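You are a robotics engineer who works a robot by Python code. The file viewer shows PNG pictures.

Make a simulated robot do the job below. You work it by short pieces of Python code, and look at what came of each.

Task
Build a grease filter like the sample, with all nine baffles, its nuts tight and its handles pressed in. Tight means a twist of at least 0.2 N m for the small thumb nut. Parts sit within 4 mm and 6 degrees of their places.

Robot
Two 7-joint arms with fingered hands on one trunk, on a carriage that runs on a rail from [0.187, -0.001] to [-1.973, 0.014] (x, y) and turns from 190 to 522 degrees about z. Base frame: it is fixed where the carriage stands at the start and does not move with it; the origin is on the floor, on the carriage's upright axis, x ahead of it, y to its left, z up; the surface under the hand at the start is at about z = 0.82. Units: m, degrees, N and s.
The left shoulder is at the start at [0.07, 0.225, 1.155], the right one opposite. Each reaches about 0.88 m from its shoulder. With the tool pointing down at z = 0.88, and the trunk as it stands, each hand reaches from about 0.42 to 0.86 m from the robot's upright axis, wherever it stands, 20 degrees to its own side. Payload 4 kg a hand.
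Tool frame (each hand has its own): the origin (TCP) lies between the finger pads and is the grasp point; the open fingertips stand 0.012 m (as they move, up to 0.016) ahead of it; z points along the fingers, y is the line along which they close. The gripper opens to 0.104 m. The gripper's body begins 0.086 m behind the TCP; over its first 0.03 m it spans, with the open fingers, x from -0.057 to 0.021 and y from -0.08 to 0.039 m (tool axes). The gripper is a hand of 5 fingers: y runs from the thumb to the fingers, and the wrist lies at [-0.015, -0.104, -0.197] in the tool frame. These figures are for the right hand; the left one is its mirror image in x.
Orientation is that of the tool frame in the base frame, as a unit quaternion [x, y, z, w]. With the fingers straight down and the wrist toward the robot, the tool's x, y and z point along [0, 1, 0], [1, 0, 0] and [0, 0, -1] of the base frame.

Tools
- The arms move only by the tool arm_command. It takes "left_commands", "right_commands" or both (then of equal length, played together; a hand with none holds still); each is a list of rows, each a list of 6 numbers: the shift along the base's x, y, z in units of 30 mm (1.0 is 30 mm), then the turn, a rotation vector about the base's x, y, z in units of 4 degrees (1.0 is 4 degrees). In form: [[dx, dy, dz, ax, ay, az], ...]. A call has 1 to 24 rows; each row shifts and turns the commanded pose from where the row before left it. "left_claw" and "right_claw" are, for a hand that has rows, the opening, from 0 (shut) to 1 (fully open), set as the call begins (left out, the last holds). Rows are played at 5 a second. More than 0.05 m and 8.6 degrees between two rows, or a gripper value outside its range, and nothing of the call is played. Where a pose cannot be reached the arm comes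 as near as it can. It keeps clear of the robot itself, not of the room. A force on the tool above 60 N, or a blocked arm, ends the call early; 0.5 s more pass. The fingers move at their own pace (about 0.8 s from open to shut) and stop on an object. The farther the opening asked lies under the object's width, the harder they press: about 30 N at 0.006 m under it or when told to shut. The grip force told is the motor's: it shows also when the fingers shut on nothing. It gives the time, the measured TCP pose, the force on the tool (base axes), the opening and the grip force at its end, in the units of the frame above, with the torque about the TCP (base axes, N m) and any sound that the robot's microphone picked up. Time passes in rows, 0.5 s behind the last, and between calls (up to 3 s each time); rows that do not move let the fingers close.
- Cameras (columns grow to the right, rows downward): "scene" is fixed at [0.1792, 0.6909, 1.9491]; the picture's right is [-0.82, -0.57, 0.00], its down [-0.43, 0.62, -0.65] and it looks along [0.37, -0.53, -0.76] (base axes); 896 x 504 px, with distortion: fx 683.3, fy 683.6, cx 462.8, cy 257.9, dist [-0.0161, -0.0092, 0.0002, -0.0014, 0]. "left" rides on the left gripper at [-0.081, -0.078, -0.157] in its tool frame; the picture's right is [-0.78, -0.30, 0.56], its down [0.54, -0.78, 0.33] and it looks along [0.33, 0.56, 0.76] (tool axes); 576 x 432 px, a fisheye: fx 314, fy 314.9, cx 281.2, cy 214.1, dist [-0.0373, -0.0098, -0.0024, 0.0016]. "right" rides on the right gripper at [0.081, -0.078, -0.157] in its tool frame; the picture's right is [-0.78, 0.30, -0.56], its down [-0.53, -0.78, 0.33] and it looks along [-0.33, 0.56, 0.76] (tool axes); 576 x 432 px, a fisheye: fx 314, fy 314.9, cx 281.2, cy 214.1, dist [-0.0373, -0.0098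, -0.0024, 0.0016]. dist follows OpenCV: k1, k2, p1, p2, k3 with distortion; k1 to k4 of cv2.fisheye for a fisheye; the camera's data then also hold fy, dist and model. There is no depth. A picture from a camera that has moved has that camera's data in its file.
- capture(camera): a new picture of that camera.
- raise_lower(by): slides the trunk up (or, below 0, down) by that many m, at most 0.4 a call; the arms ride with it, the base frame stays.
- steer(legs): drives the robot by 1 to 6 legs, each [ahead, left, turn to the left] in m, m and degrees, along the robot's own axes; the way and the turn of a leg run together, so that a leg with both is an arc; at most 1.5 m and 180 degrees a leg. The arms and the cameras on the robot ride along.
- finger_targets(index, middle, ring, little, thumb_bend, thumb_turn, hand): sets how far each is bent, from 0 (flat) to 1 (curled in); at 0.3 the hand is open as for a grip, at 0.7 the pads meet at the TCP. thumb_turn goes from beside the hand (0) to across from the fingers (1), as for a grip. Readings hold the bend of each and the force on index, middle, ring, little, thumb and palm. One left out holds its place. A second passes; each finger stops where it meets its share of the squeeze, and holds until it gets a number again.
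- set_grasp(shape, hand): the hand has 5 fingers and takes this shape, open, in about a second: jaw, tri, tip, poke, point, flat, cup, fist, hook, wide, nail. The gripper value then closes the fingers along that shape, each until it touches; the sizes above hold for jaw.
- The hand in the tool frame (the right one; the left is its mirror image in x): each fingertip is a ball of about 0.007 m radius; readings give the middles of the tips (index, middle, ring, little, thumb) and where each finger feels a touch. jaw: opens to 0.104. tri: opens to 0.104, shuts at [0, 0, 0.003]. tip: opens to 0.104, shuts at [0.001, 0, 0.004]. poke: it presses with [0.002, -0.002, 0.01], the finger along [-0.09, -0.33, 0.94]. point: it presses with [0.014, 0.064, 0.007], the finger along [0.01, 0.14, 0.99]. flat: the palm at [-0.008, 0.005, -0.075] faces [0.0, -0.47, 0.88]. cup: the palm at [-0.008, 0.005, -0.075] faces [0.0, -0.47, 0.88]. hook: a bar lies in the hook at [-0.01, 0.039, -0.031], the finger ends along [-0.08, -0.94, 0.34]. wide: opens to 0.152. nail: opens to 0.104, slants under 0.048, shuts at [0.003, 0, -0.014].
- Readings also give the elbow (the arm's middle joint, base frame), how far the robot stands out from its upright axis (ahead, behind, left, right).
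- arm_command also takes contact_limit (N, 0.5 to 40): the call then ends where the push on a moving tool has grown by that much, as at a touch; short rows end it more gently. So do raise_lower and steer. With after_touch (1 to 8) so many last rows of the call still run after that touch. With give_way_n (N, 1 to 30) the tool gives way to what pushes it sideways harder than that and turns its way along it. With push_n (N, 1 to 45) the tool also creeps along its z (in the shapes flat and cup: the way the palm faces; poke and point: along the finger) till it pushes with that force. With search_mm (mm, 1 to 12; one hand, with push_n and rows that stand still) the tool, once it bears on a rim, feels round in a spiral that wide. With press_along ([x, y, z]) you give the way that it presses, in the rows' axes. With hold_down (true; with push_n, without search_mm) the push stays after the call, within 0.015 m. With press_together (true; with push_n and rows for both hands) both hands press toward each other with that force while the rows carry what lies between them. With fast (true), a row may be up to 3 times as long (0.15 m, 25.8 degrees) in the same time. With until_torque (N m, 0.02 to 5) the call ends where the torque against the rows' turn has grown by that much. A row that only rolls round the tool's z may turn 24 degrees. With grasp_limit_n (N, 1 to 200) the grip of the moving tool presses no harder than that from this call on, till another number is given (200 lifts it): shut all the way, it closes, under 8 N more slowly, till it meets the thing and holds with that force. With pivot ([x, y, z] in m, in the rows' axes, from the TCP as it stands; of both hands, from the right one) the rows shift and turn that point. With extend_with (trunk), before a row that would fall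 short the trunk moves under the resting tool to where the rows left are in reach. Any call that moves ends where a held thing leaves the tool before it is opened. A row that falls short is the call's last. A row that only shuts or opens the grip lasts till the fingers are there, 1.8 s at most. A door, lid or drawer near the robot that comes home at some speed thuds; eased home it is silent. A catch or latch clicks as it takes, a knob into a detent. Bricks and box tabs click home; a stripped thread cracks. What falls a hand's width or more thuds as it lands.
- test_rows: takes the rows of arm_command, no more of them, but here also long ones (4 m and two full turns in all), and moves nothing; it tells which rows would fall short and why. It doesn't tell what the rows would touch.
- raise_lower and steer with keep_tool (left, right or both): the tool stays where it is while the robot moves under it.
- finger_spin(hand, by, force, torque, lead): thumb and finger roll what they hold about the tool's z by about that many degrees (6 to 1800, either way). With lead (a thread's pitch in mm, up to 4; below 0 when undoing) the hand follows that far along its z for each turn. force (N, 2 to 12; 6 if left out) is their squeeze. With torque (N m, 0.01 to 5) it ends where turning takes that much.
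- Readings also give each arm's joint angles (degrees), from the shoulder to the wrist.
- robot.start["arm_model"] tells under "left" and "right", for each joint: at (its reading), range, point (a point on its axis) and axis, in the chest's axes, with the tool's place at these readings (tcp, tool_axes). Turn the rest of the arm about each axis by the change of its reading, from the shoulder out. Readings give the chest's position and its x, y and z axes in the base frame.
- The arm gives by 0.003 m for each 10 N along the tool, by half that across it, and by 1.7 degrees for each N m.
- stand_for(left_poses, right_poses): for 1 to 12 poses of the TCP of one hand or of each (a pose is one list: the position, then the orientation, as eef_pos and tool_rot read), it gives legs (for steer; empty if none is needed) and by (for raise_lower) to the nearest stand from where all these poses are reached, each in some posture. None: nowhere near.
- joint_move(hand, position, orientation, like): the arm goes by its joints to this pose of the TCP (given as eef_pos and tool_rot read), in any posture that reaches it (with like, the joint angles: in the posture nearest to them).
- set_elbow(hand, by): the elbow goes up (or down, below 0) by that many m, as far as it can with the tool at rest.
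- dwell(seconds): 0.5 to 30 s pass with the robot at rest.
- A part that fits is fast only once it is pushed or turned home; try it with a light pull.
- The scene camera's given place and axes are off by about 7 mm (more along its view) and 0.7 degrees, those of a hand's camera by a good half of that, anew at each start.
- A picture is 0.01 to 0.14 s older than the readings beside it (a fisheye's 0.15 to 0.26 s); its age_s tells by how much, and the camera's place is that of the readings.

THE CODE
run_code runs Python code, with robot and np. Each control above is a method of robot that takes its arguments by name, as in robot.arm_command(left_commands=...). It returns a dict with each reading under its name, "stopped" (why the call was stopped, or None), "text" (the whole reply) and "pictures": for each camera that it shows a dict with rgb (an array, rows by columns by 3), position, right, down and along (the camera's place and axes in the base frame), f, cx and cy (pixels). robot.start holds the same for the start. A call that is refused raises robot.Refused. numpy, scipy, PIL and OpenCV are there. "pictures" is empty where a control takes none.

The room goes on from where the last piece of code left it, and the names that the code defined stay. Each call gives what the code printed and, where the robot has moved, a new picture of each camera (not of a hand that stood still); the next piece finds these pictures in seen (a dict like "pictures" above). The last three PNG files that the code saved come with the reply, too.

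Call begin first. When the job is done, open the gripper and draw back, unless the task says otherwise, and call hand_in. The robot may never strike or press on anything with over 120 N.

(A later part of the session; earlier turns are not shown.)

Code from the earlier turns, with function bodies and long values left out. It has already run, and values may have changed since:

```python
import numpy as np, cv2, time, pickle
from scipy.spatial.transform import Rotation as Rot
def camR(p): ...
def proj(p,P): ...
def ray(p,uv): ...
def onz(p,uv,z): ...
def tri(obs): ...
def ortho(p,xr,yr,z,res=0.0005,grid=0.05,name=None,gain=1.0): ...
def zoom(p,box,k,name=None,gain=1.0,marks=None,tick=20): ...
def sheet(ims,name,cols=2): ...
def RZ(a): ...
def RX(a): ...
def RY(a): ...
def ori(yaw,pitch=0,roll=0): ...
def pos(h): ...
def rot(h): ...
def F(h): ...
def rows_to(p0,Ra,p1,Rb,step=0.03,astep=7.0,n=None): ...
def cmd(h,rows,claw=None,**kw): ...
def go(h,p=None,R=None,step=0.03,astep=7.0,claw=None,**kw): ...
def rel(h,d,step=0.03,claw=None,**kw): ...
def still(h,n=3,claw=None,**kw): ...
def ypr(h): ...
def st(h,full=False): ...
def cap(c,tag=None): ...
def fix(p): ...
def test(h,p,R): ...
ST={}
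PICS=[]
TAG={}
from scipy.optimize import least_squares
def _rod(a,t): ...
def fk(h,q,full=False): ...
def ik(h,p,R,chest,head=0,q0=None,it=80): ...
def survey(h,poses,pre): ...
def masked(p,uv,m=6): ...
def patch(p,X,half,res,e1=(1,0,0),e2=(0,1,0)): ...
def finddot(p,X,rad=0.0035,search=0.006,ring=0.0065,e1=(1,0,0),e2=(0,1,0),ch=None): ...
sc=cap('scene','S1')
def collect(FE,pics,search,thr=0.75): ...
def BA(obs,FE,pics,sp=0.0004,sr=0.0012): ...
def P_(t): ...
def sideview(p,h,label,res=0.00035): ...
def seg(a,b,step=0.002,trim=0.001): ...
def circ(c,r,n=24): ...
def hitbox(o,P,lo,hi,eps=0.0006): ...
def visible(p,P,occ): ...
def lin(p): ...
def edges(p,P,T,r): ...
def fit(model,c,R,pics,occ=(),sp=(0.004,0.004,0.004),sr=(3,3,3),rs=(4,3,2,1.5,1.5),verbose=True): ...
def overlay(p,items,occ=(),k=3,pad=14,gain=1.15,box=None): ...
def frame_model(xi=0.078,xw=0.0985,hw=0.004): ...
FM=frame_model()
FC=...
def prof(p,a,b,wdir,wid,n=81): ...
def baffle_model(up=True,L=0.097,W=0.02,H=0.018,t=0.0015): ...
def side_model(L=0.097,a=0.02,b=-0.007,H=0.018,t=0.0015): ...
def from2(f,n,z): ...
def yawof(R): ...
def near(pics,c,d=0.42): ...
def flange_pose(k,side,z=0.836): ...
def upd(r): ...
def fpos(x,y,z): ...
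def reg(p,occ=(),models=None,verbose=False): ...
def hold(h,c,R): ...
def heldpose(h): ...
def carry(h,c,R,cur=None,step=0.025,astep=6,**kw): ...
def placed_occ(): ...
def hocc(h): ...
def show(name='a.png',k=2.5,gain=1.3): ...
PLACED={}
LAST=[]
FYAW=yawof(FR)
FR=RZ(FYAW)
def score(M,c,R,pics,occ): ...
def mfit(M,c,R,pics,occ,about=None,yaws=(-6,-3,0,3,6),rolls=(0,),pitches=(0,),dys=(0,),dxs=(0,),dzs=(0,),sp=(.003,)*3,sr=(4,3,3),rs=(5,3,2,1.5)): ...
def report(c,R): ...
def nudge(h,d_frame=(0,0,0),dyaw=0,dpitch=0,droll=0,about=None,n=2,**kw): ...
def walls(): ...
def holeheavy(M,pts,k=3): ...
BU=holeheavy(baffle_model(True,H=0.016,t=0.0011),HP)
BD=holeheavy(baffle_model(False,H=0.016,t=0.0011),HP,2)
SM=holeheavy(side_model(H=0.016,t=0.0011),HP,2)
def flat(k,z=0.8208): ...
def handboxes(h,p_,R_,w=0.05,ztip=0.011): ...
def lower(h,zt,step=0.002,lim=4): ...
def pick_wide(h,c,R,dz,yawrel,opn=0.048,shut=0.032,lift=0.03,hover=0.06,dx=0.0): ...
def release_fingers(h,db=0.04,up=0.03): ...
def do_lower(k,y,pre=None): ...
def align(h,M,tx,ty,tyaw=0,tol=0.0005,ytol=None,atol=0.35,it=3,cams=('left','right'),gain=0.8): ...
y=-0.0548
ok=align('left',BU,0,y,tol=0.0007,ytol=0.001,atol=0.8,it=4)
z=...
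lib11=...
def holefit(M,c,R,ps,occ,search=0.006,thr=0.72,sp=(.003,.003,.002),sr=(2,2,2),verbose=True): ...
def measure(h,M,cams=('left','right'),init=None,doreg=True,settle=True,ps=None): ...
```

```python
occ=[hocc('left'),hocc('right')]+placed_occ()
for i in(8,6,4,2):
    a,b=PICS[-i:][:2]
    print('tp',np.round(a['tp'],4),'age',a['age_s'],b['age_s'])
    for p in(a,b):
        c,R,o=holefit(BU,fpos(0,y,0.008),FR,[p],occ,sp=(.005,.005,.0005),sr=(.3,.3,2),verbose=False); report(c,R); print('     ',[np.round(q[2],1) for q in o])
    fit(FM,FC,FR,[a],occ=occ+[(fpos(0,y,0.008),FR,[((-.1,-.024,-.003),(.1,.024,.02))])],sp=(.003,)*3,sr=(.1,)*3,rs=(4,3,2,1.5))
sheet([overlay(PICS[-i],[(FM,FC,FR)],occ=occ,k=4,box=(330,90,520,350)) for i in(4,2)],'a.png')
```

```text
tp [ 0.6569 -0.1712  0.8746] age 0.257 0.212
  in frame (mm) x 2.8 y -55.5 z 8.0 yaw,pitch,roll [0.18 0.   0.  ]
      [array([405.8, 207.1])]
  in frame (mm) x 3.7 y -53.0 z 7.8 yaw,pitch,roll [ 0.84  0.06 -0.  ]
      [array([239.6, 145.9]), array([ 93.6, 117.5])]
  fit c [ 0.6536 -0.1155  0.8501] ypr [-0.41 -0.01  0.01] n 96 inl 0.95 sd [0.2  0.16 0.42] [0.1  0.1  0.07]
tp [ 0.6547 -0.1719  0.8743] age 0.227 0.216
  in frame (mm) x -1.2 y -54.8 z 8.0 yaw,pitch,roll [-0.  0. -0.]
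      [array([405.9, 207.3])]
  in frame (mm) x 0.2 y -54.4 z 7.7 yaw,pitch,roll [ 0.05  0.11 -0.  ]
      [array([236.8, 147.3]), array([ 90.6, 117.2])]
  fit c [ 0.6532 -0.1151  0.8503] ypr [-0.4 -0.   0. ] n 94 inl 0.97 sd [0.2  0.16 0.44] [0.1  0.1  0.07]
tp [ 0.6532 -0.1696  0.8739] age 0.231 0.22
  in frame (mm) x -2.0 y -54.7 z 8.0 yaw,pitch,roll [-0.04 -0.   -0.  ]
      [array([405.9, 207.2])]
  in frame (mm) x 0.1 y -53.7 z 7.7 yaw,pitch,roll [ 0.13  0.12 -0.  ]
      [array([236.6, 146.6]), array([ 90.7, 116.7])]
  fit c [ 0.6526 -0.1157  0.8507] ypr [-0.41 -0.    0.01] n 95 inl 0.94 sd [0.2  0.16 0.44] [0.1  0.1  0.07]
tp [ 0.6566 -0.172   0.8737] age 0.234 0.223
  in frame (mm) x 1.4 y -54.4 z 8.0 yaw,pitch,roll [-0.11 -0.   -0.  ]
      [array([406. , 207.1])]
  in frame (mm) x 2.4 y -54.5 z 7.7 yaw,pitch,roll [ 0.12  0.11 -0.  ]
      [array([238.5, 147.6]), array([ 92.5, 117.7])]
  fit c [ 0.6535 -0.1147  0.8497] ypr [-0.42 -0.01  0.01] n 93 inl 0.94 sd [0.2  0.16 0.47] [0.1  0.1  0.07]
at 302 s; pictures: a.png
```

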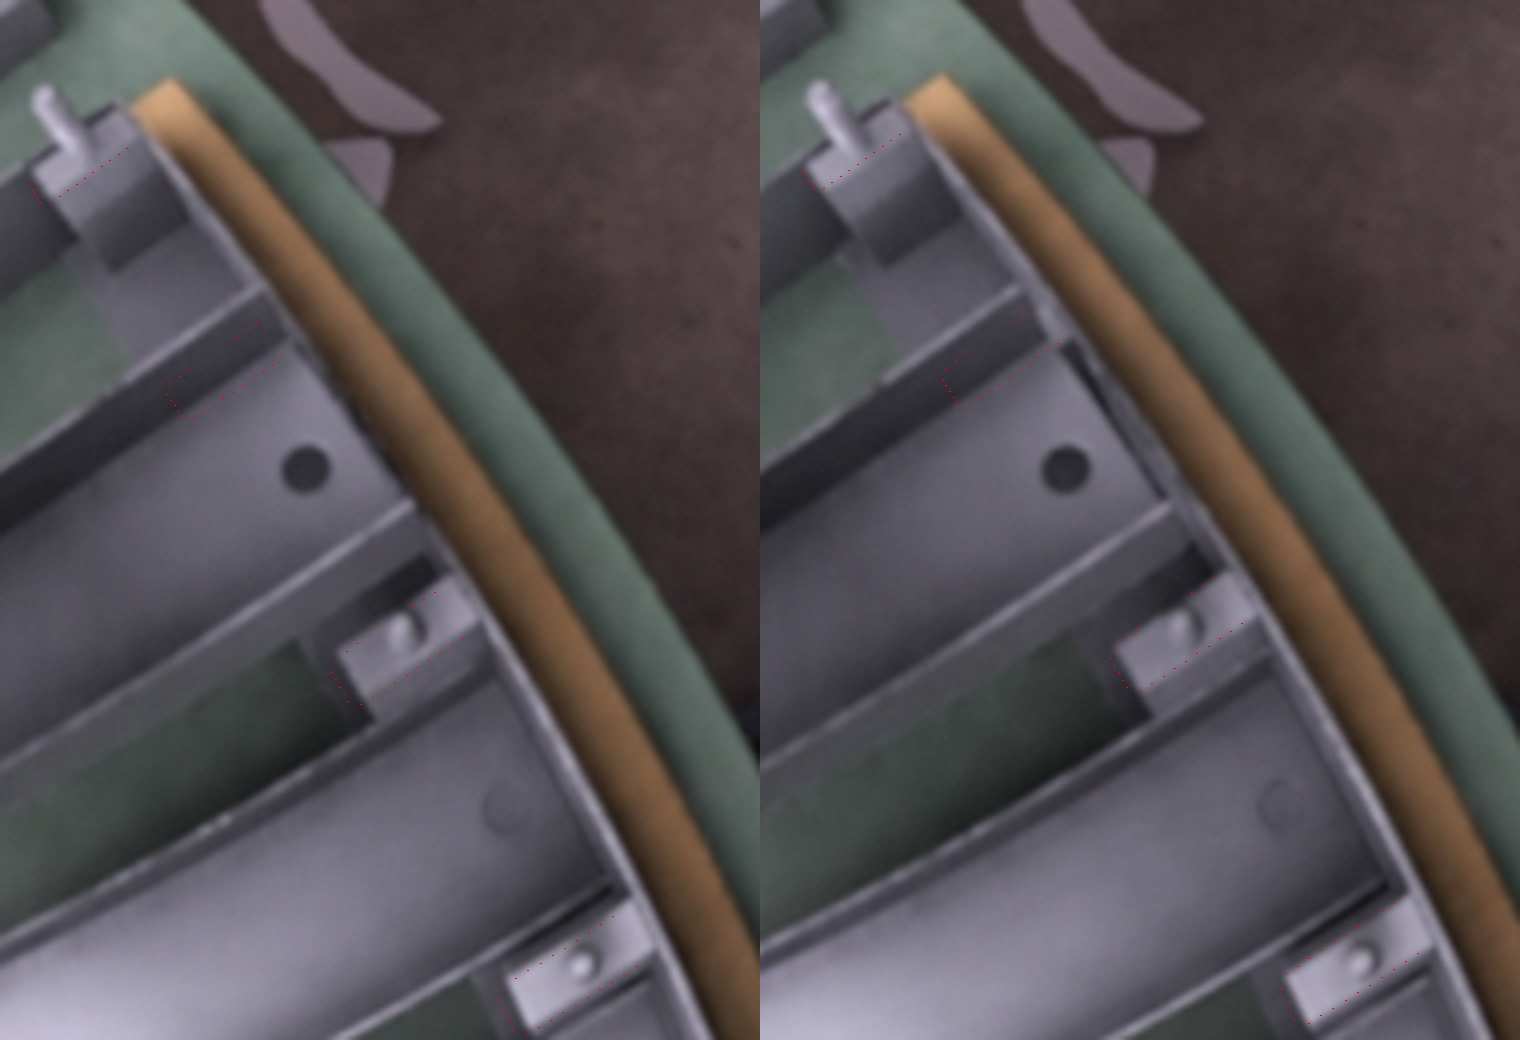

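```python
def reg(p,occ=(),models=None,verbose=False):
    M=models or FM
    P=M['E'][:,:3]@FR.T+FC
    if visible(p,P,list(occ)+[(FC,FR,M['B'])]).sum()<25: return p
    c,R=mfit_q(M,FC,FR,[p],occ)
    D=FR@R.T; q=dict(p); q['position']=D@(p['position']-c)+FC
    for k in('right','down','along'): q[k]=D@p[k]
    if verbose: print('  reg',p['cam'],np.round((c-FC)*1e3,1))
    return q
def mfit_q(M,c0,R0_,ps,occ):
    best=[]
    for dx in(-0.0015,0,0.0015):
        c,R=fit(M,c0+[dx,0,0],R0_,ps,occ=occ,sp=(.002,.0015,.001),sr=(.1,)*3,rs=(3,2,1.5),verbose=False)
        best.append((score(M,c,R,ps,occ),c,R))
    best.sort(key=lambda t:-t[0]); return best[0][1:]
ok=align('left',BU,0,y,tol=0.0007,ytol=0.001,atol=0.8,it=4); print(ok)
if ok: z=lower('left',-0.0255)
```

```text
reg left [-1.3  0.3 -0.5]
  reg right [ 0.3 -0.  -0.2]
  holes [('l', -0.088, 0.97), ('r', 0.088, 0.94), ('r', -0.088, 0.93)] res 0.11
  fit c [ 0.657  -0.1694  0.8575] ypr [-0.04  0.46 -1.05] n 692 inl 0.78 sd [0.09 0.17 0.2 ] [0.47 0.15 0.11]
  in frame (mm) x 2.5 y -54.4 z 7.2 yaw,pitch,roll [ 0.36  0.46 -1.05]
  reg left [-0.7  0.1 -0.7]
  reg right [ 0.3 -0.  -0.2]
  holes [('l', -0.088, 0.97), ('r', 0.088, 0.95), ('r', -0.088, 0.94)] res 0.10
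  fit c [ 0.655  -0.1697  0.8576] ypr [-0.04  0.44 -1.11] n 693 inl 0.74 sd [0.09 0.18 0.21] [0.47 0.15 0.11]
  in frame (mm) x 0.5 y -54.7 z 7.3 yaw,pitch,roll [ 0.36  0.44 -1.11]
True
  STOP: stopped in row 17 (left hand): the force on the tool changed by as much as was asked; the commanded pose now lies on the row's line, as far along as the tool got
left pos [ 0.6556 -0.171   0.8424] ypr [-90.8   0.1  -0.1] F [-0.2, 0.3, -1.4] T [-0.02, 0.02, -0.05] w 0.0354 gf 10.0 ff [5.1, 5.1, 0.0, 0.0, 10.3, 0.0]
  part z -23.6 mm meanF [0.08, -0.85, -1.09] [[-0.0058, 0.017, 0.006], [0.0105, 0.0166, 0.0031], None, None, [-0.0004, -0.0231, 0.0042]]
at 309 s; pictures: scene, left
```

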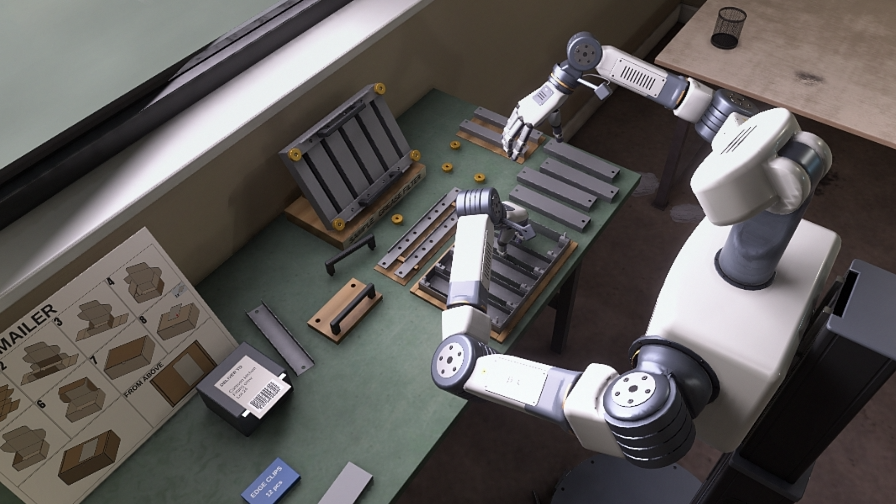

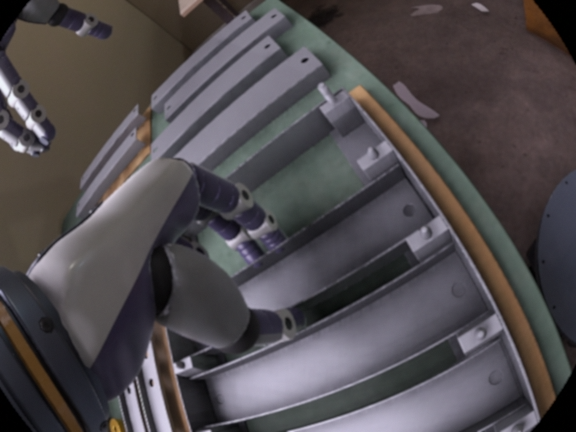

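```python
release_fingers('left'); rel('left',[0,0,0.07],claw=0.054/0.104)
PLACED['B']=(BU,fpos(0,-0.0548,-0.0283),FR)
sheet([zoom(TAG['L1'],(170,130,330,320),4,gain=1.8),zoom(TAG['LA1'],(170,170,400,400),3.3,gain=1.8),zoom(sc,(185,290,330,445),4.5,gain=1.8)],'a.png',3)
c,R=flat('l5')
for head in(0,-15,-25,-35):
  for cx,cz in((0.15,1.155),(0.185,1.155),(0.185,1.08)):
    q,e,m,el=ik('left',c+[0,0,0.015],R@ori(-90),np.array([cx,0,cz]),head); print(head,cx,cz,np.round(q),'%.3f %.0f'%(e,m),np.round(el,2))
```

```text
left pos [ 0.6546 -0.1677  0.8407] ypr [-90.8  -0.    0. ] F [0.8, 5.0, 1.4] T [-0.02, -0.01, -0.09] w 0.0363 gf 8.8 ff [1.5, 4.7, 0.0, 0.0, 10.5, 0.0]
left pos [ 0.6551 -0.1724  0.8722] ypr [-91.   -0.    0.1] F [0.1, 1.4, -1.6] T [0.06, 0.0, -0.08] w 0.0362 gf 9.0 ff [2.4, 7.0, 0.0, 0.0, 9.7, 0.1]
0 0.15 1.155 [  80.   12.  -42.    2.   74.  -93. -117.] 0.082 0 [0.55 0.28 1.11]
0 0.185 1.155 [  74.   18.  -42.   19.   78.  -96. -108.] 0.056 17 [0.57 0.32 1.08]
0 0.185 1.08 [  85.   14.  -47.    5.   82.  -99. -112.] 0.043 3 [0.59 0.29 1.06]
-15 0.15 1.155 [  71.   35.  -34.   19.   75.  -99. -111.] 0.045 16 [0.59 0.31 1.08]
-15 0.185 1.155 [  78.   30.  -42.    2.   80.  -98. -119.] 0.015 0 [0.64 0.28 1.1 ]
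-15 0.185 1.08 [  83.   33.  -49.    7.   86. -103. -113.] 0.005 5 [0.64 0.29 1.06]
-25 0.15 1.155 [  76.   42.  -31.    2.   71.  -99. -121.] 0.023 0 [0.63 0.27 1.11]
-25 0.185 1.155 [  66.   52.  -52.   24.  102.  -97. -110.] 0.000 18 [0.64 0.32 1.07]
-25 0.185 1.08 [  75.   58.  -64.   33.  111. -100. -103.] 0.000 15 [0.63 0.35 1.04]
-35 0.15 1.155 [  67.   56.  -34.    7.   83. -101. -121.] 0.007 5 [0.65 0.26 1.09]
-35 0.185 1.155 [  45.   69.  -38.   37.  109.  -95. -107.] 0.000 20 [0.64 0.34 1.07]
-35 0.185 1.08 [  57.   75.  -48.   43.  114.  -99. -101.] 0.000 16 [0.63 0.36 1.04]
at 313 s; pictures: scene, left
```

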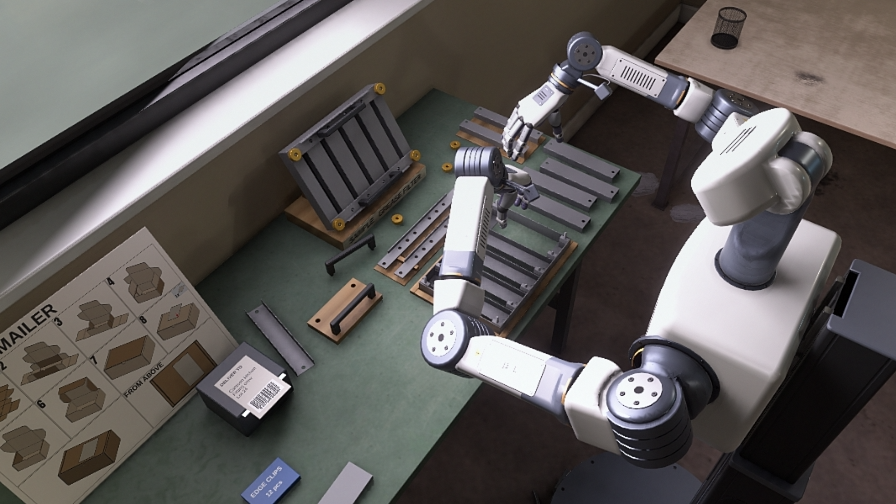

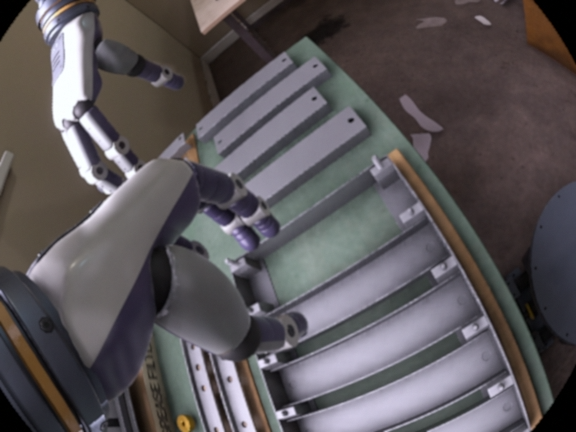

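```python
go('left',[0.70,0.10,0.97],ori(-50),claw=1.0); still('left',2); p1=cap('left')
go('right',[0.72,-0.22,0.96],ori(50)); still('right',2); p2=cap('right')
occ=[hocc('left'),hocc('right')]
fit(FM,FC,FR,[p1,p2],occ=occ,sp=(.002,)*3,sr=(.3,.3,1),rs=(3,2,1.5))
p1=reg(p1,occ,verbose=True); p2=reg(p2,occ,verbose=True)
BL=dict(BU,E=BU['E'][np.abs(BU['E'][:,0])<0.075])
def check_lower(ps,keys='EDCBA'):
    for k,y in zip('EDCBA',(0.108,0.054,0,-0.054,-0.108)):
        if k not in keys: continue
        o=occ+[(FC,FR,FM['B'])]+[(c,R,M['B']) for kk,(M,c,R) in PLACED.items() if kk!=k]
        print(k,end=''); c,R=mfit(BL,fpos(0,y,-0.0283),FR,ps,o,yaws=(0,),dys=(-.002,0,.002),sp=(.0001,.003,.002),sr=(2,1,2),rs=(3,2,1.5)); report(c,R); PLACED[k]=(BU,c,R)
check_lower([p1,p2],'EDCB')
sheet([zoom(TAG['L1'],(170,130,330,320),3,gain=1.8),zoom(TAG['LA1'],(170,170,400,400),2.5,gain=1.8),zoom(sc,(185,290,330,445),3.7,gain=1.8)],'b.png',3)
```

```text
fit c [ 0.6545 -0.1161  0.8493] ypr [-0.33 -0.    0.06] n 445 inl 0.87 sd [0.19 0.12 0.2 ] [0.13 0.12 0.06]
  reg left [-0.3 -1.5 -1.1]
  reg right [-0.4 -0.7 -1.5]
E  fit c [ 0.6556 -0.0063  0.8226] ypr [-0.41 -0.02 -0.23] n 328 inl 0.73 sd [0.1  0.15 0.23] [0.5  0.29 0.18]
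  in frame (mm) x -0.0 y 108.8 z -27.6 yaw,pitch,roll [-0.01 -0.02 -0.23]
D  fit c [ 0.6553 -0.0603  0.8229] ypr [-0.34  0.02 -0.18] n 328 inl 0.77 sd [0.1  0.14 0.22] [0.47 0.27 0.17]
  in frame (mm) x -0.0 y 54.8 z -27.4 yaw,pitch,roll [ 0.07  0.02 -0.18]
C  fit c [ 0.6549 -0.1142  0.8224] ypr [-0.28 -0.06  0.26] n 328 inl 0.77 sd [0.1  0.14 0.22] [0.5  0.28 0.16]
  in frame (mm) x -0.0 y 0.9 z -27.8 yaw,pitch,roll [ 0.13 -0.06  0.26]
B  fit c [ 0.6545 -0.1694  0.8229] ypr [-0.01  0.03  0.87] n 328 inl 0.81 sd [0.1  0.14 0.23] [0.51 0.3  0.16]
  in frame (mm) x 0.0 y -54.3 z -27.3 yaw,pitch,roll [0.39 0.03 0.87]
at 318 s; pictures: scene, right, left, b.png
```

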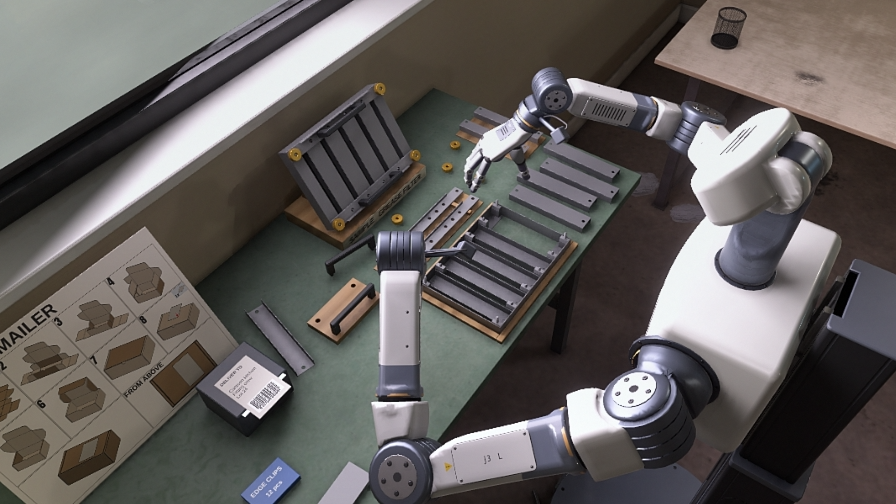

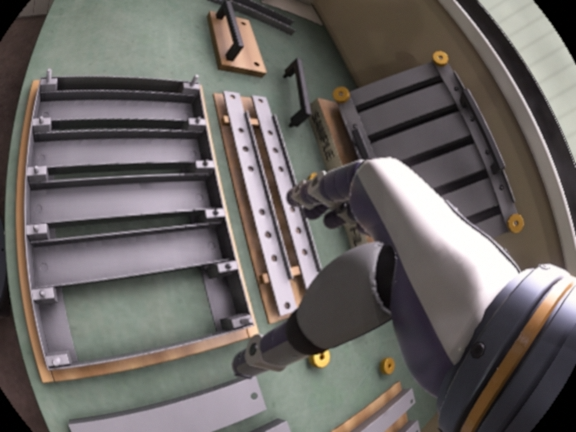

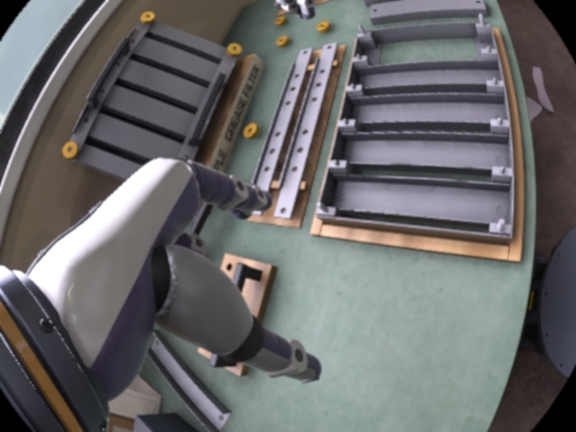

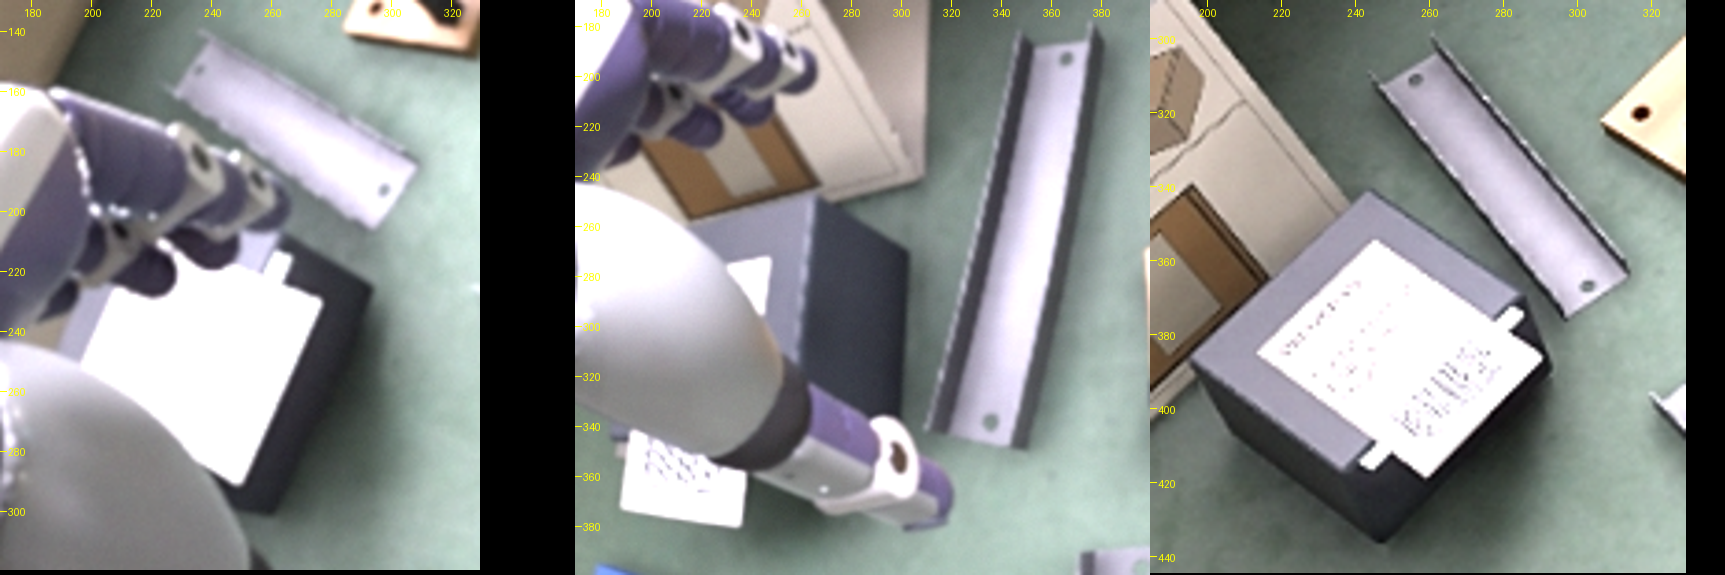

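```python
X,e=tri([(P_('LA1'),(265,248)),(P_(sc),(243.5,341.5))]); print('printer top far corner',X,e)
print('bottom',onz(P_('LA1'),(303,270),0.821),onz(P_('L1'),(294,226),0.821))
print('poster foot',onz(P_('LA1'),(309,240),0.821))
go('right',[0.66,-0.36,1.05],ori(45)); go('left',[0.68,0.36,1.05],ori(-60))
r=upd(robot.steer(legs=[[0.034,0,0],[0,0,-32]])); print(r['stopped'],ST['robot x, y, heading'],ST['chest position']); st('left',1); st('right',1)
c,R=flat('l5')
print(test('left',c+[0,0,0.12],R@ori(-90))); print(test('left',c+[0,0,0.015],R@ori(-90)))
```

```text
printer top far corner [0.91568844 0.34557903 0.8935221 ] [array([-0., -0.]), array([0., 0.])]
bottom [0.91670247 0.3452699  0.821     ] [0.81094645 0.34557427 0.821     ]
poster foot [0.95619938 0.33797111 0.821     ]
None [0.1839, 0.0006, -32.2] [0.1852, -0.0005, 1.158]
left pos [0.8271 0.0219 1.0496] ypr [-92.2   0.5   0.2] F [0.2, 0.1, -0.1] T [-0.02, 0.0, 0.03] w 0.0979 gf 0.1 ff [0.0, 0.0, 0.1, 0.0, 0.1, 0.1]
   j [56.9, 60.3, -25.8, 91.1, 96.7, -94.3, -35.5] elbow [0.6526, 0.3154, 1.0727] chest [0.1852, -0.0005, 1.158] 
   tips [[-0.0074, 0.0542, 0.0042], [0.0095, 0.0595, 0.0043], [0.0252, -0.0061, -0.0551], [0.0362, -0.009, -0.0627], [0.0008, -0.0587, 0.002]] [0.32, 0.3, 0.95, 0.96, 0.33, 0.97]
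right pos [ 0.4239 -0.5733  1.0497] ypr [12.8  0.1 -0.3] F [0.4, 0.3, -0.1] T [-0.03, -0.03, 0.01] w 0.1038 gf 0.1 ff [0.1, 0.0, 0.0, 0.0, 0.0, 0.1]
   j [60.0, 73.8, -38.1, 103.2, 98.9, -78.9, -18.4] elbow [0.0365, -0.5572, 1.1154] chest [0.1852, -0.0005, 1.158] 
   tips [[0.0057, 0.0582, 0.002], [-0.0107, 0.0591, 0.0036], [-0.0287, 0.0595, 0.0001], [-0.0431, 0.0568, -0.019], [0.0002, -0.059, 0.0018]] [0.3, 0.3, 0.3, 0.3, 0.3, 0.97]
every row is in reach
left fingertips at the last pose, as now bent (base frame): [[0.891, 0.227, 0.937], [0.906, 0.218, 0.937], [0.938, 0.277, 0.996], [0.95, 0.277, 1.003], [0.927, 0.334, 0.94]]
every row is in reach
left fingertips at the last pose, as now bent (base frame): [[0.891, 0.227, 0.833], [0.906, 0.218, 0.833], [0.938, 0.277, 0.892], [0.95, 0.277, 0.899], [0.927, 0.334, 0.835]]
at 327 s; pictures: scene, right, left
```

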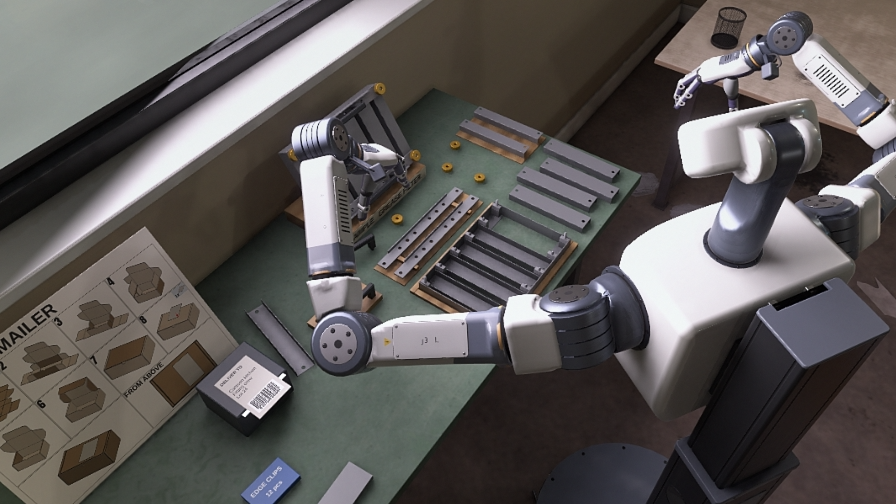

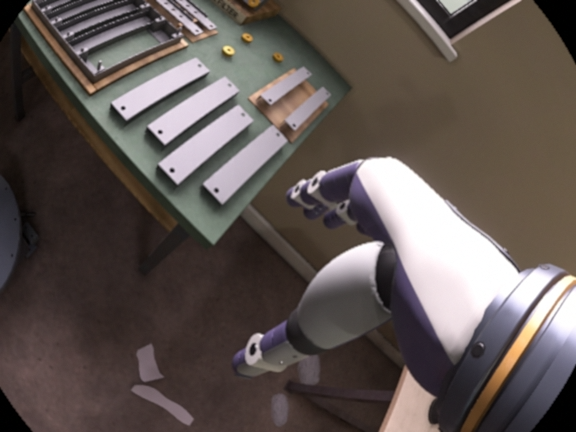

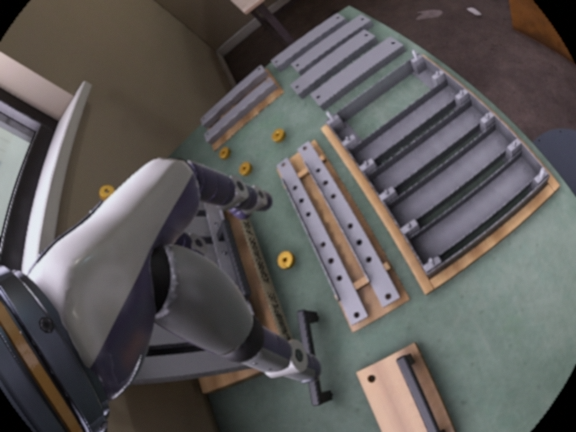

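```python
X,e=tri([(P_('LA1'),(186,31)),(P_(sc),(147,227))]); print('poster top corner',X,e)
c,R=flat('l5')
go('left',[0.86,0.22,1.02],ori(-100),claw=0.048/0.104)
go('left',c+[0,0,0.09],R@ori(-90),step=0.015,contact_limit=6); still('left',2); st('left',1)
q=ST['left_joint angles']; a,Ra,pts,axs=fk('left',q,True); print(np.round(pts@RZ(ST['robot x, y, heading'][2]).T+ST['chest position'],3))
pl=cap('left'); c2,R2=mfit(BU,c,R,[pl],[hocc('left')],yaws=(-1,1),dxs=(-.002,0,.002),sp=(.003,.003,.0005),sr=(.2,.2,2))
overlay(pl,[(BU,c2,R2)],k=3).save('c.png')
```

```text
poster top corner [1.09997306 0.3347536  1.08241245] [array([ 0. , -0.7]), array([0. , 0.5])]
left pos [0.9134 0.2766 0.9113] ypr [-1.041e+02  1.000e-01 -1.000e-01] F [-0.5, 0.7, -0.1] T [0.03, -0.01, 0.03] w 0.0482 gf 0.0 ff [0.0, 0.0, 0.0, 0.0, 0.0, 0.0]
   j [53.3, 64.5, -24.3, 39.6, 92.7, -106.7, -100.0] elbow [0.64, 0.3401, 1.0809] chest [0.1851, -0.0009, 1.158] 
   tips [[-0.0086, 0.0312, 0.004], [0.0089, 0.031, 0.0039], [0.0252, -0.0061, -0.0551], [0.0355, -0.0076, -0.0619], [0.0001, -0.0327, 0.003]] [0.52, 0.52, 0.95, 0.96, 0.52, 1.0]
[[0.327 0.093 1.158]
 [0.364 0.152 1.158]
 [0.443 0.211 1.132]
 [0.639 0.337 1.081]
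 [0.741 0.361 1.082]
 [0.956 0.375 1.11 ]
 [0.948 0.343 1.066]]
  fit c [0.912  0.2776 0.8209] ypr [-1.426e+01  1.000e-02 -2.000e-02] n 298 inl 0.29 sd [0.3  0.3  0.48] [0.2  0.2  0.26]
at 338 s; pictures: scene, left, c.png
```

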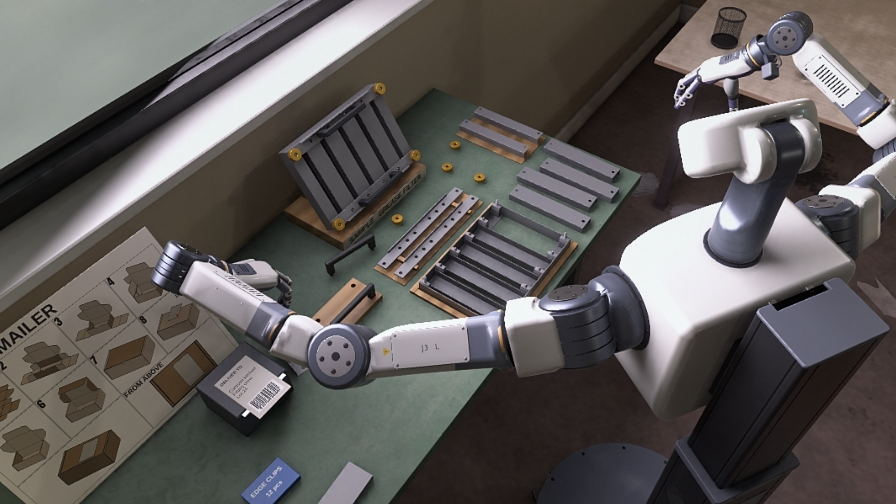

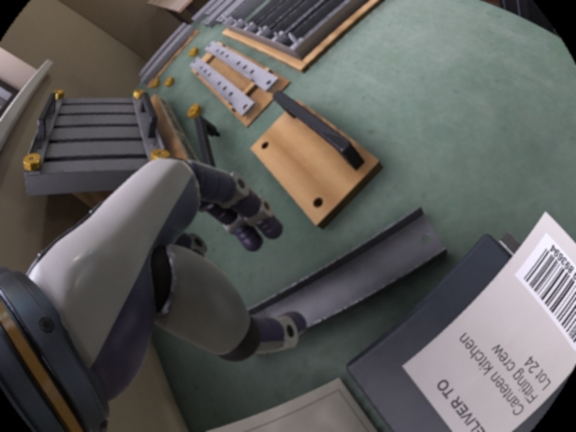

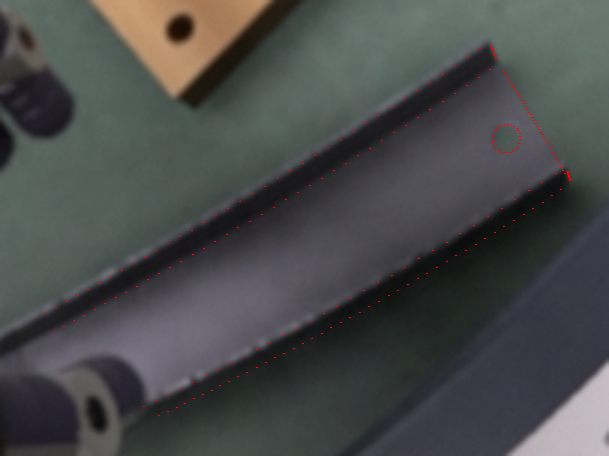

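```python
c=np.r_[c2[:2],0.8208]; R=RZ(yawof(R2))
ok=pick_wide('left',c,R,0.0155,-90,hover=0.05)
if ok:
    rel('left',[0,0,0.09],step=0.012)
    carry('left',np.array([0.80,0.02,1.0]),RZ(-20),step=0.015,astep=3); st('left',1)
    r=upd(robot.steer(legs=[[0,0,32]])); print(r['stopped'],ST['robot x, y, heading']); st('left',1); st('right')
```

```text
left pos [0.914  0.2768 0.8374] ypr [-1.041e+02 -2.000e-01  1.000e-01] F [0.2, -0.3, -0.2] T [0.01, -0.02, 0.01] w 0.0344 gf 13.4 ff [5.9, 5.0, 0.1, 0.0, 10.7, 0.0]
  d [ 0.002  -0.0008  0.0011] [[-0.0086, 0.0192, 0.0045], [0.0092, 0.0199, 0.0038], None, None, [-0.0004, -0.0203, 0.0031]]
left pos [0.9124 0.277  0.8661] ypr [-1.042e+02 -2.000e-01  1.000e-01] F [0.1, -0.2, -1.1] T [0.0, 0.01, 0.0] w 0.0348 gf 13.7 ff [5.5, 5.1, 0.0, 0.0, 10.6, 0.1]
left pos [0.8018 0.0166 1.0168] ypr [-110.     0.2    0.2] F [-0.6, 0.2, -1.8] T [0.02, 0.04, 0.0] w 0.0348 gf 14.4 ff [6.1, 5.6, 0.1, 0.1, 11.7, 0.0]
   j [52.9, 57.6, -24.9, 90.5, 101.2, -99.4, -50.3] elbow [0.6504, 0.3047, 1.0559] chest [0.1844, -0.0012, 1.1551] 
   tips [[-0.0085, 0.0242, 0.0036], [0.0092, 0.0242, 0.004], [0.0251, -0.0048, -0.0651], [0.0373, -0.005, -0.0701], [-0.0001, -0.0261, 0.0033]] [0.57, 0.57, 1.0, 1.0, 0.56, 1.0]
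None [0.1874, 0.0021, 0.2]
left pos [0.6947 0.3461 1.0164] ypr [-77.5   0.3  -0.3] F [0.3, -0.4, -1.4] T [-0.03, 0.0, -0.02] w 0.0347 gf 13.6 ff [6.4, 6.1, 0.0, 0.0, 12.4, 0.0]
   j [53.0, 57.6, -25.0, 90.5, 101.2, -99.6, -50.1] elbow [0.4123, 0.5088, 1.0587] chest [0.1848, -0.0, 1.1548] 
   tips [[-0.0085, 0.0242, 0.0036], [0.0092, 0.0242, 0.004], [0.0251, -0.0048, -0.0651], [0.0373, -0.005, -0.0701], [-0.0001, -0.0261, 0.0033]] [0.57, 0.57, 1.0, 1.0, 0.56, 1.0]
right pos [ 0.6946 -0.3552  1.0499] ypr [45.3 -0.2 -0.2] F [0.8, 0.9, 0.2] T [-0.01, 0.01, 0.0] w 0.1038 gf 0.1 ff [0.0, 0.0, 0.1, 0.1, 0.0, 0.0]
at 354 s; pictures: scene, right, left
```

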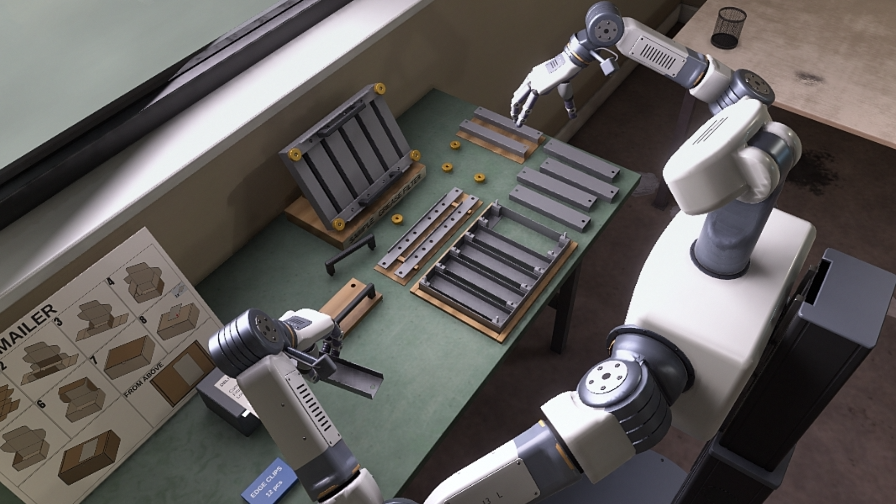

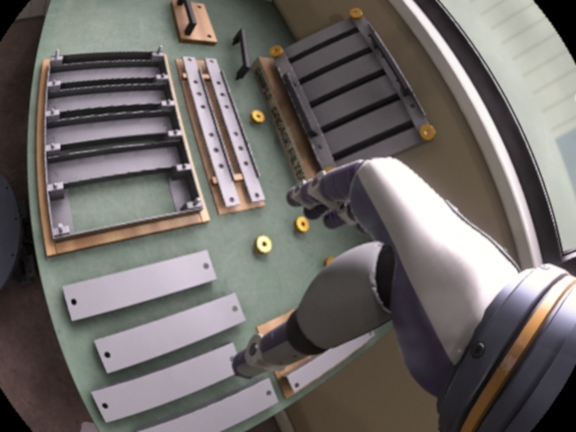

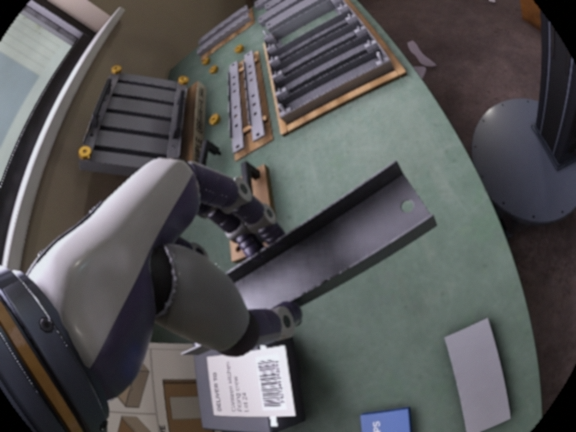

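```python
go('right',[0.70,-0.40,0.98],ori(60,0))
y=-0.1068
carry('left',fpos(0,0.1,0.09),FR,step=0.025,astep=4)
carry('left',fpos(0,y,0.045),FR,step=0.02,astep=4)
carry('left',fpos(0,y,0.010),FR,step=0.01,contact_limit=5)
ok=align('left',BU,0,y,tol=0.0007,ytol=0.001,atol=0.7,it=4); print(ok); show('d.png',k=2.5)
if ok: z=lower('left',-0.020)
```

```text
reg left [-1.  -1.8 -0.4]
  reg right [ 0.  -1.1 -0.5]
  holes [('l', -0.088, 0.96), ('r', 0.088, 0.94), ('r', -0.088, 0.94)] res 0.19
  fit c [ 0.6546 -0.2194  0.8586] ypr [-0.91 -0.73 -0.57] n 698 inl 0.67 sd [0.11 0.19 0.22] [0.51 0.16 0.13]
  in frame (mm) x 0.4 y -104.3 z 8.3 yaw,pitch,roll [-0.51 -0.73 -0.57]
  reg left [-1.  -0.4 -0.3]
  reg right [-0.1 -1.  -0.5]
  holes [('l', -0.088, 0.96), ('r', 0.088, 0.94), ('r', -0.088, 0.95)] res 0.08
  fit c [ 0.6542 -0.221   0.8582] ypr [ 0.   -0.5  -1.03] n 696 inl 0.75 sd [0.1  0.19 0.21] [0.48 0.15 0.12]
  in frame (mm) x 0.1 y -106.0 z 7.9 yaw,pitch,roll [ 0.41 -0.5  -1.03]
True
  STOP: stopped in row 13 (left hand): the force on the tool changed by as much as was asked; the commanded pose now lies on the row's line, as far along as the tool got
left pos [ 0.6537 -0.2229  0.855 ] ypr [-90.3   0.3   0. ] F [1.0, -0.1, 1.1] T [-0.1, 0.01, -0.02] w 0.0339 gf 13.3 ff [7.1, 10.3, 0.0, 0.0, 13.7, 0.0]
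  part z -12.1 mm meanF [0.51, -0.51, 0.59] [[-0.009, 0.0205, 0.0033], [0.0082, 0.0225, 0.0047], None, None, [0.0001, -0.0196, 0.0035]]
at 370 s; pictures: scene, right, left, d.png
```

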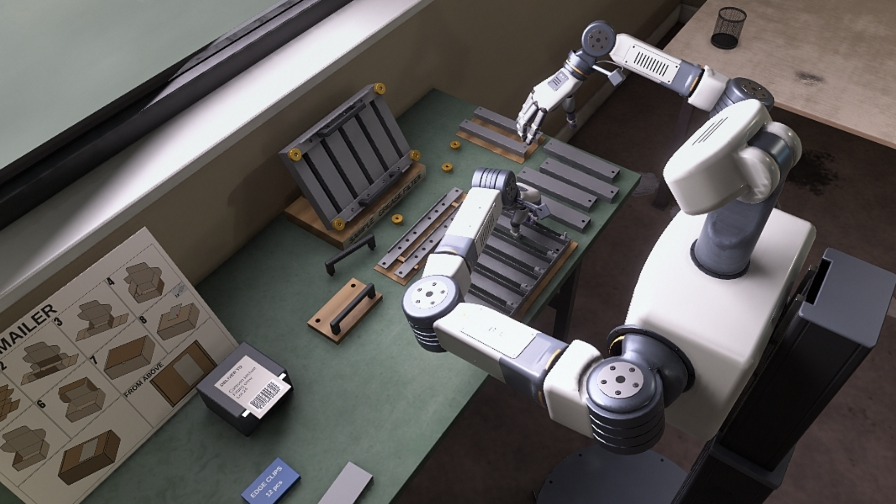

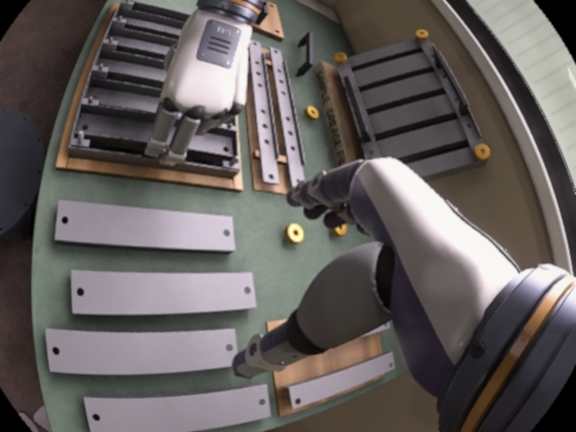

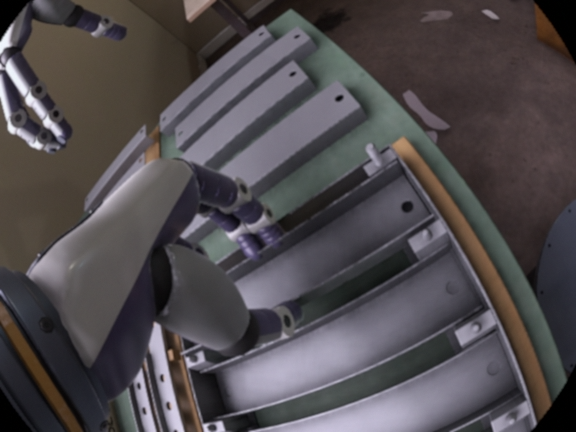

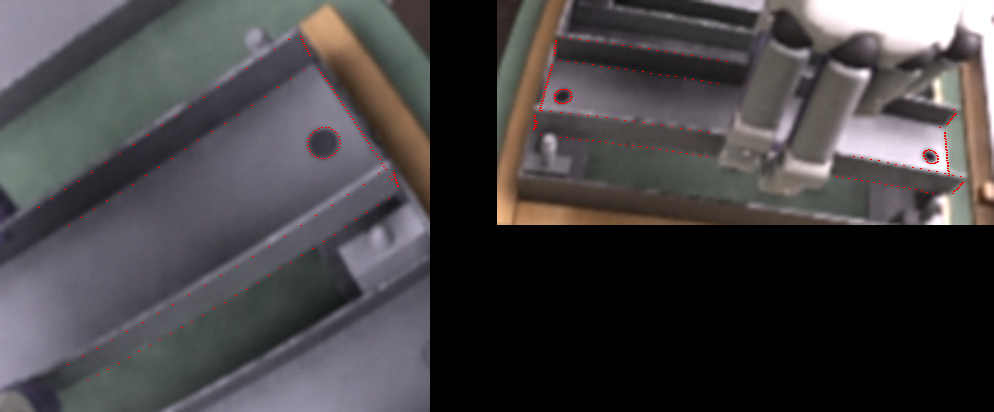

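```python
def snd(r):
    s=[l for l in r['text'].split('\n') if 'sound' in l or 'hear' in l or 'click' in l or 'thud' in l]
    if s: print(s)
b=ST['left_bend']; r=upd(robot.finger_targets(thumb_bend=b[4]-0.06,hand='left')); snd(r); st('left')
if ST['left_finger forces'][4]<1.0:
    rel('left',[0,0,0.03],step=0.005); st('left'); rel('left',[0,0,0.05])
    go('left',[0.70,0.04,0.97],ori(-50),claw=1.0); still('left',2); p1=cap('left')
    go('right',[0.72,-0.26,0.96],ori(50)); still('right',2); p2=cap('right')
    occ=[hocc('left'),hocc('right')]
    fit(FM,FC,FR,[p1,p2],occ=occ,sp=(.002,)*3,sr=(.3,.3,1),rs=(3,2,1.5))
    p1=reg(p1,occ,verbose=True); p2=reg(p2,occ,verbose=True)
    check_lower([p1,p2])
```

```text
left pos [ 0.6529 -0.2226  0.8558] ypr [-90.5   0.2  -0.1] F [-0.4, -2.3, 1.5] T [-0.06, -0.04, 0.01] w 0.0424 gf 2.7 ff [0.9, 2.9, 0.0, 0.0, 0.0, 0.0]
left pos [ 0.6541 -0.2212  0.8852] ypr [-90.2   0.1  -0.2] F [-0.4, -0.5, -0.1] T [-0.01, -0.01, 0.01] w 0.0417 gf 0.1 ff [0.0, 0.0, 0.0, 0.0, 0.0, 0.0]
  fit c [ 0.6547 -0.1166  0.8498] ypr [-0.42 -0.01  0.06] n 439 inl 0.91 sd [0.19 0.12 0.2 ] [0.13 0.12 0.06]
  reg left [ 0.  -1.9 -0.8]
  reg right [-0.3 -1.2 -0.9]
E  fit c [ 0.6556 -0.0061  0.8229] ypr [-0.39 -0.11 -1.3 ] n 328 inl 0.74 sd [0.1  0.15 0.25] [0.52 0.31 0.17]
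  in frame (mm) x -0.0 y 109.0 z -27.4 yaw,pitch,roll [ 0.02 -0.11 -1.3 ]
D  fit c [ 0.6553 -0.0603  0.8227] ypr [-0.43 -0.05 -0.58] n 328 inl 0.70 sd [0.1  0.14 0.23] [0.48 0.29 0.17]
  in frame (mm) x -0.0 y 54.8 z -27.6 yaw,pitch,roll [-0.03 -0.05 -0.58]
C  fit c [ 0.6549 -0.1142  0.8228] ypr [-0.4  -0.14 -0.12] n 328 inl 0.76 sd [0.1  0.14 0.22] [0.46 0.28 0.16]
  in frame (mm) x -0.0 y 0.8 z -27.5 yaw,pitch,roll [ 0.   -0.14 -0.12]
B  fit c [ 0.6545 -0.1692  0.8225] ypr [-0.02  0.05  0.52] n 328 inl 0.73 sd [0.1  0.14 0.24] [0.49 0.3  0.16]
  in frame (mm) x 0.0 y -54.1 z -27.7 yaw,pitch,roll [0.38 0.05 0.52]
A  fit c [ 0.6541 -0.2242  0.8226] ypr [-0.35 -0.02  1.17] n 328 inl 0.76 sd [0.1  0.16 0.26] [0.54 0.32 0.16]
  in frame (mm) x 0.0 y -109.2 z -27.7 yaw,pitch,roll [ 0.05 -0.02  1.17]
at 378 s; pictures: scene, right, left
```

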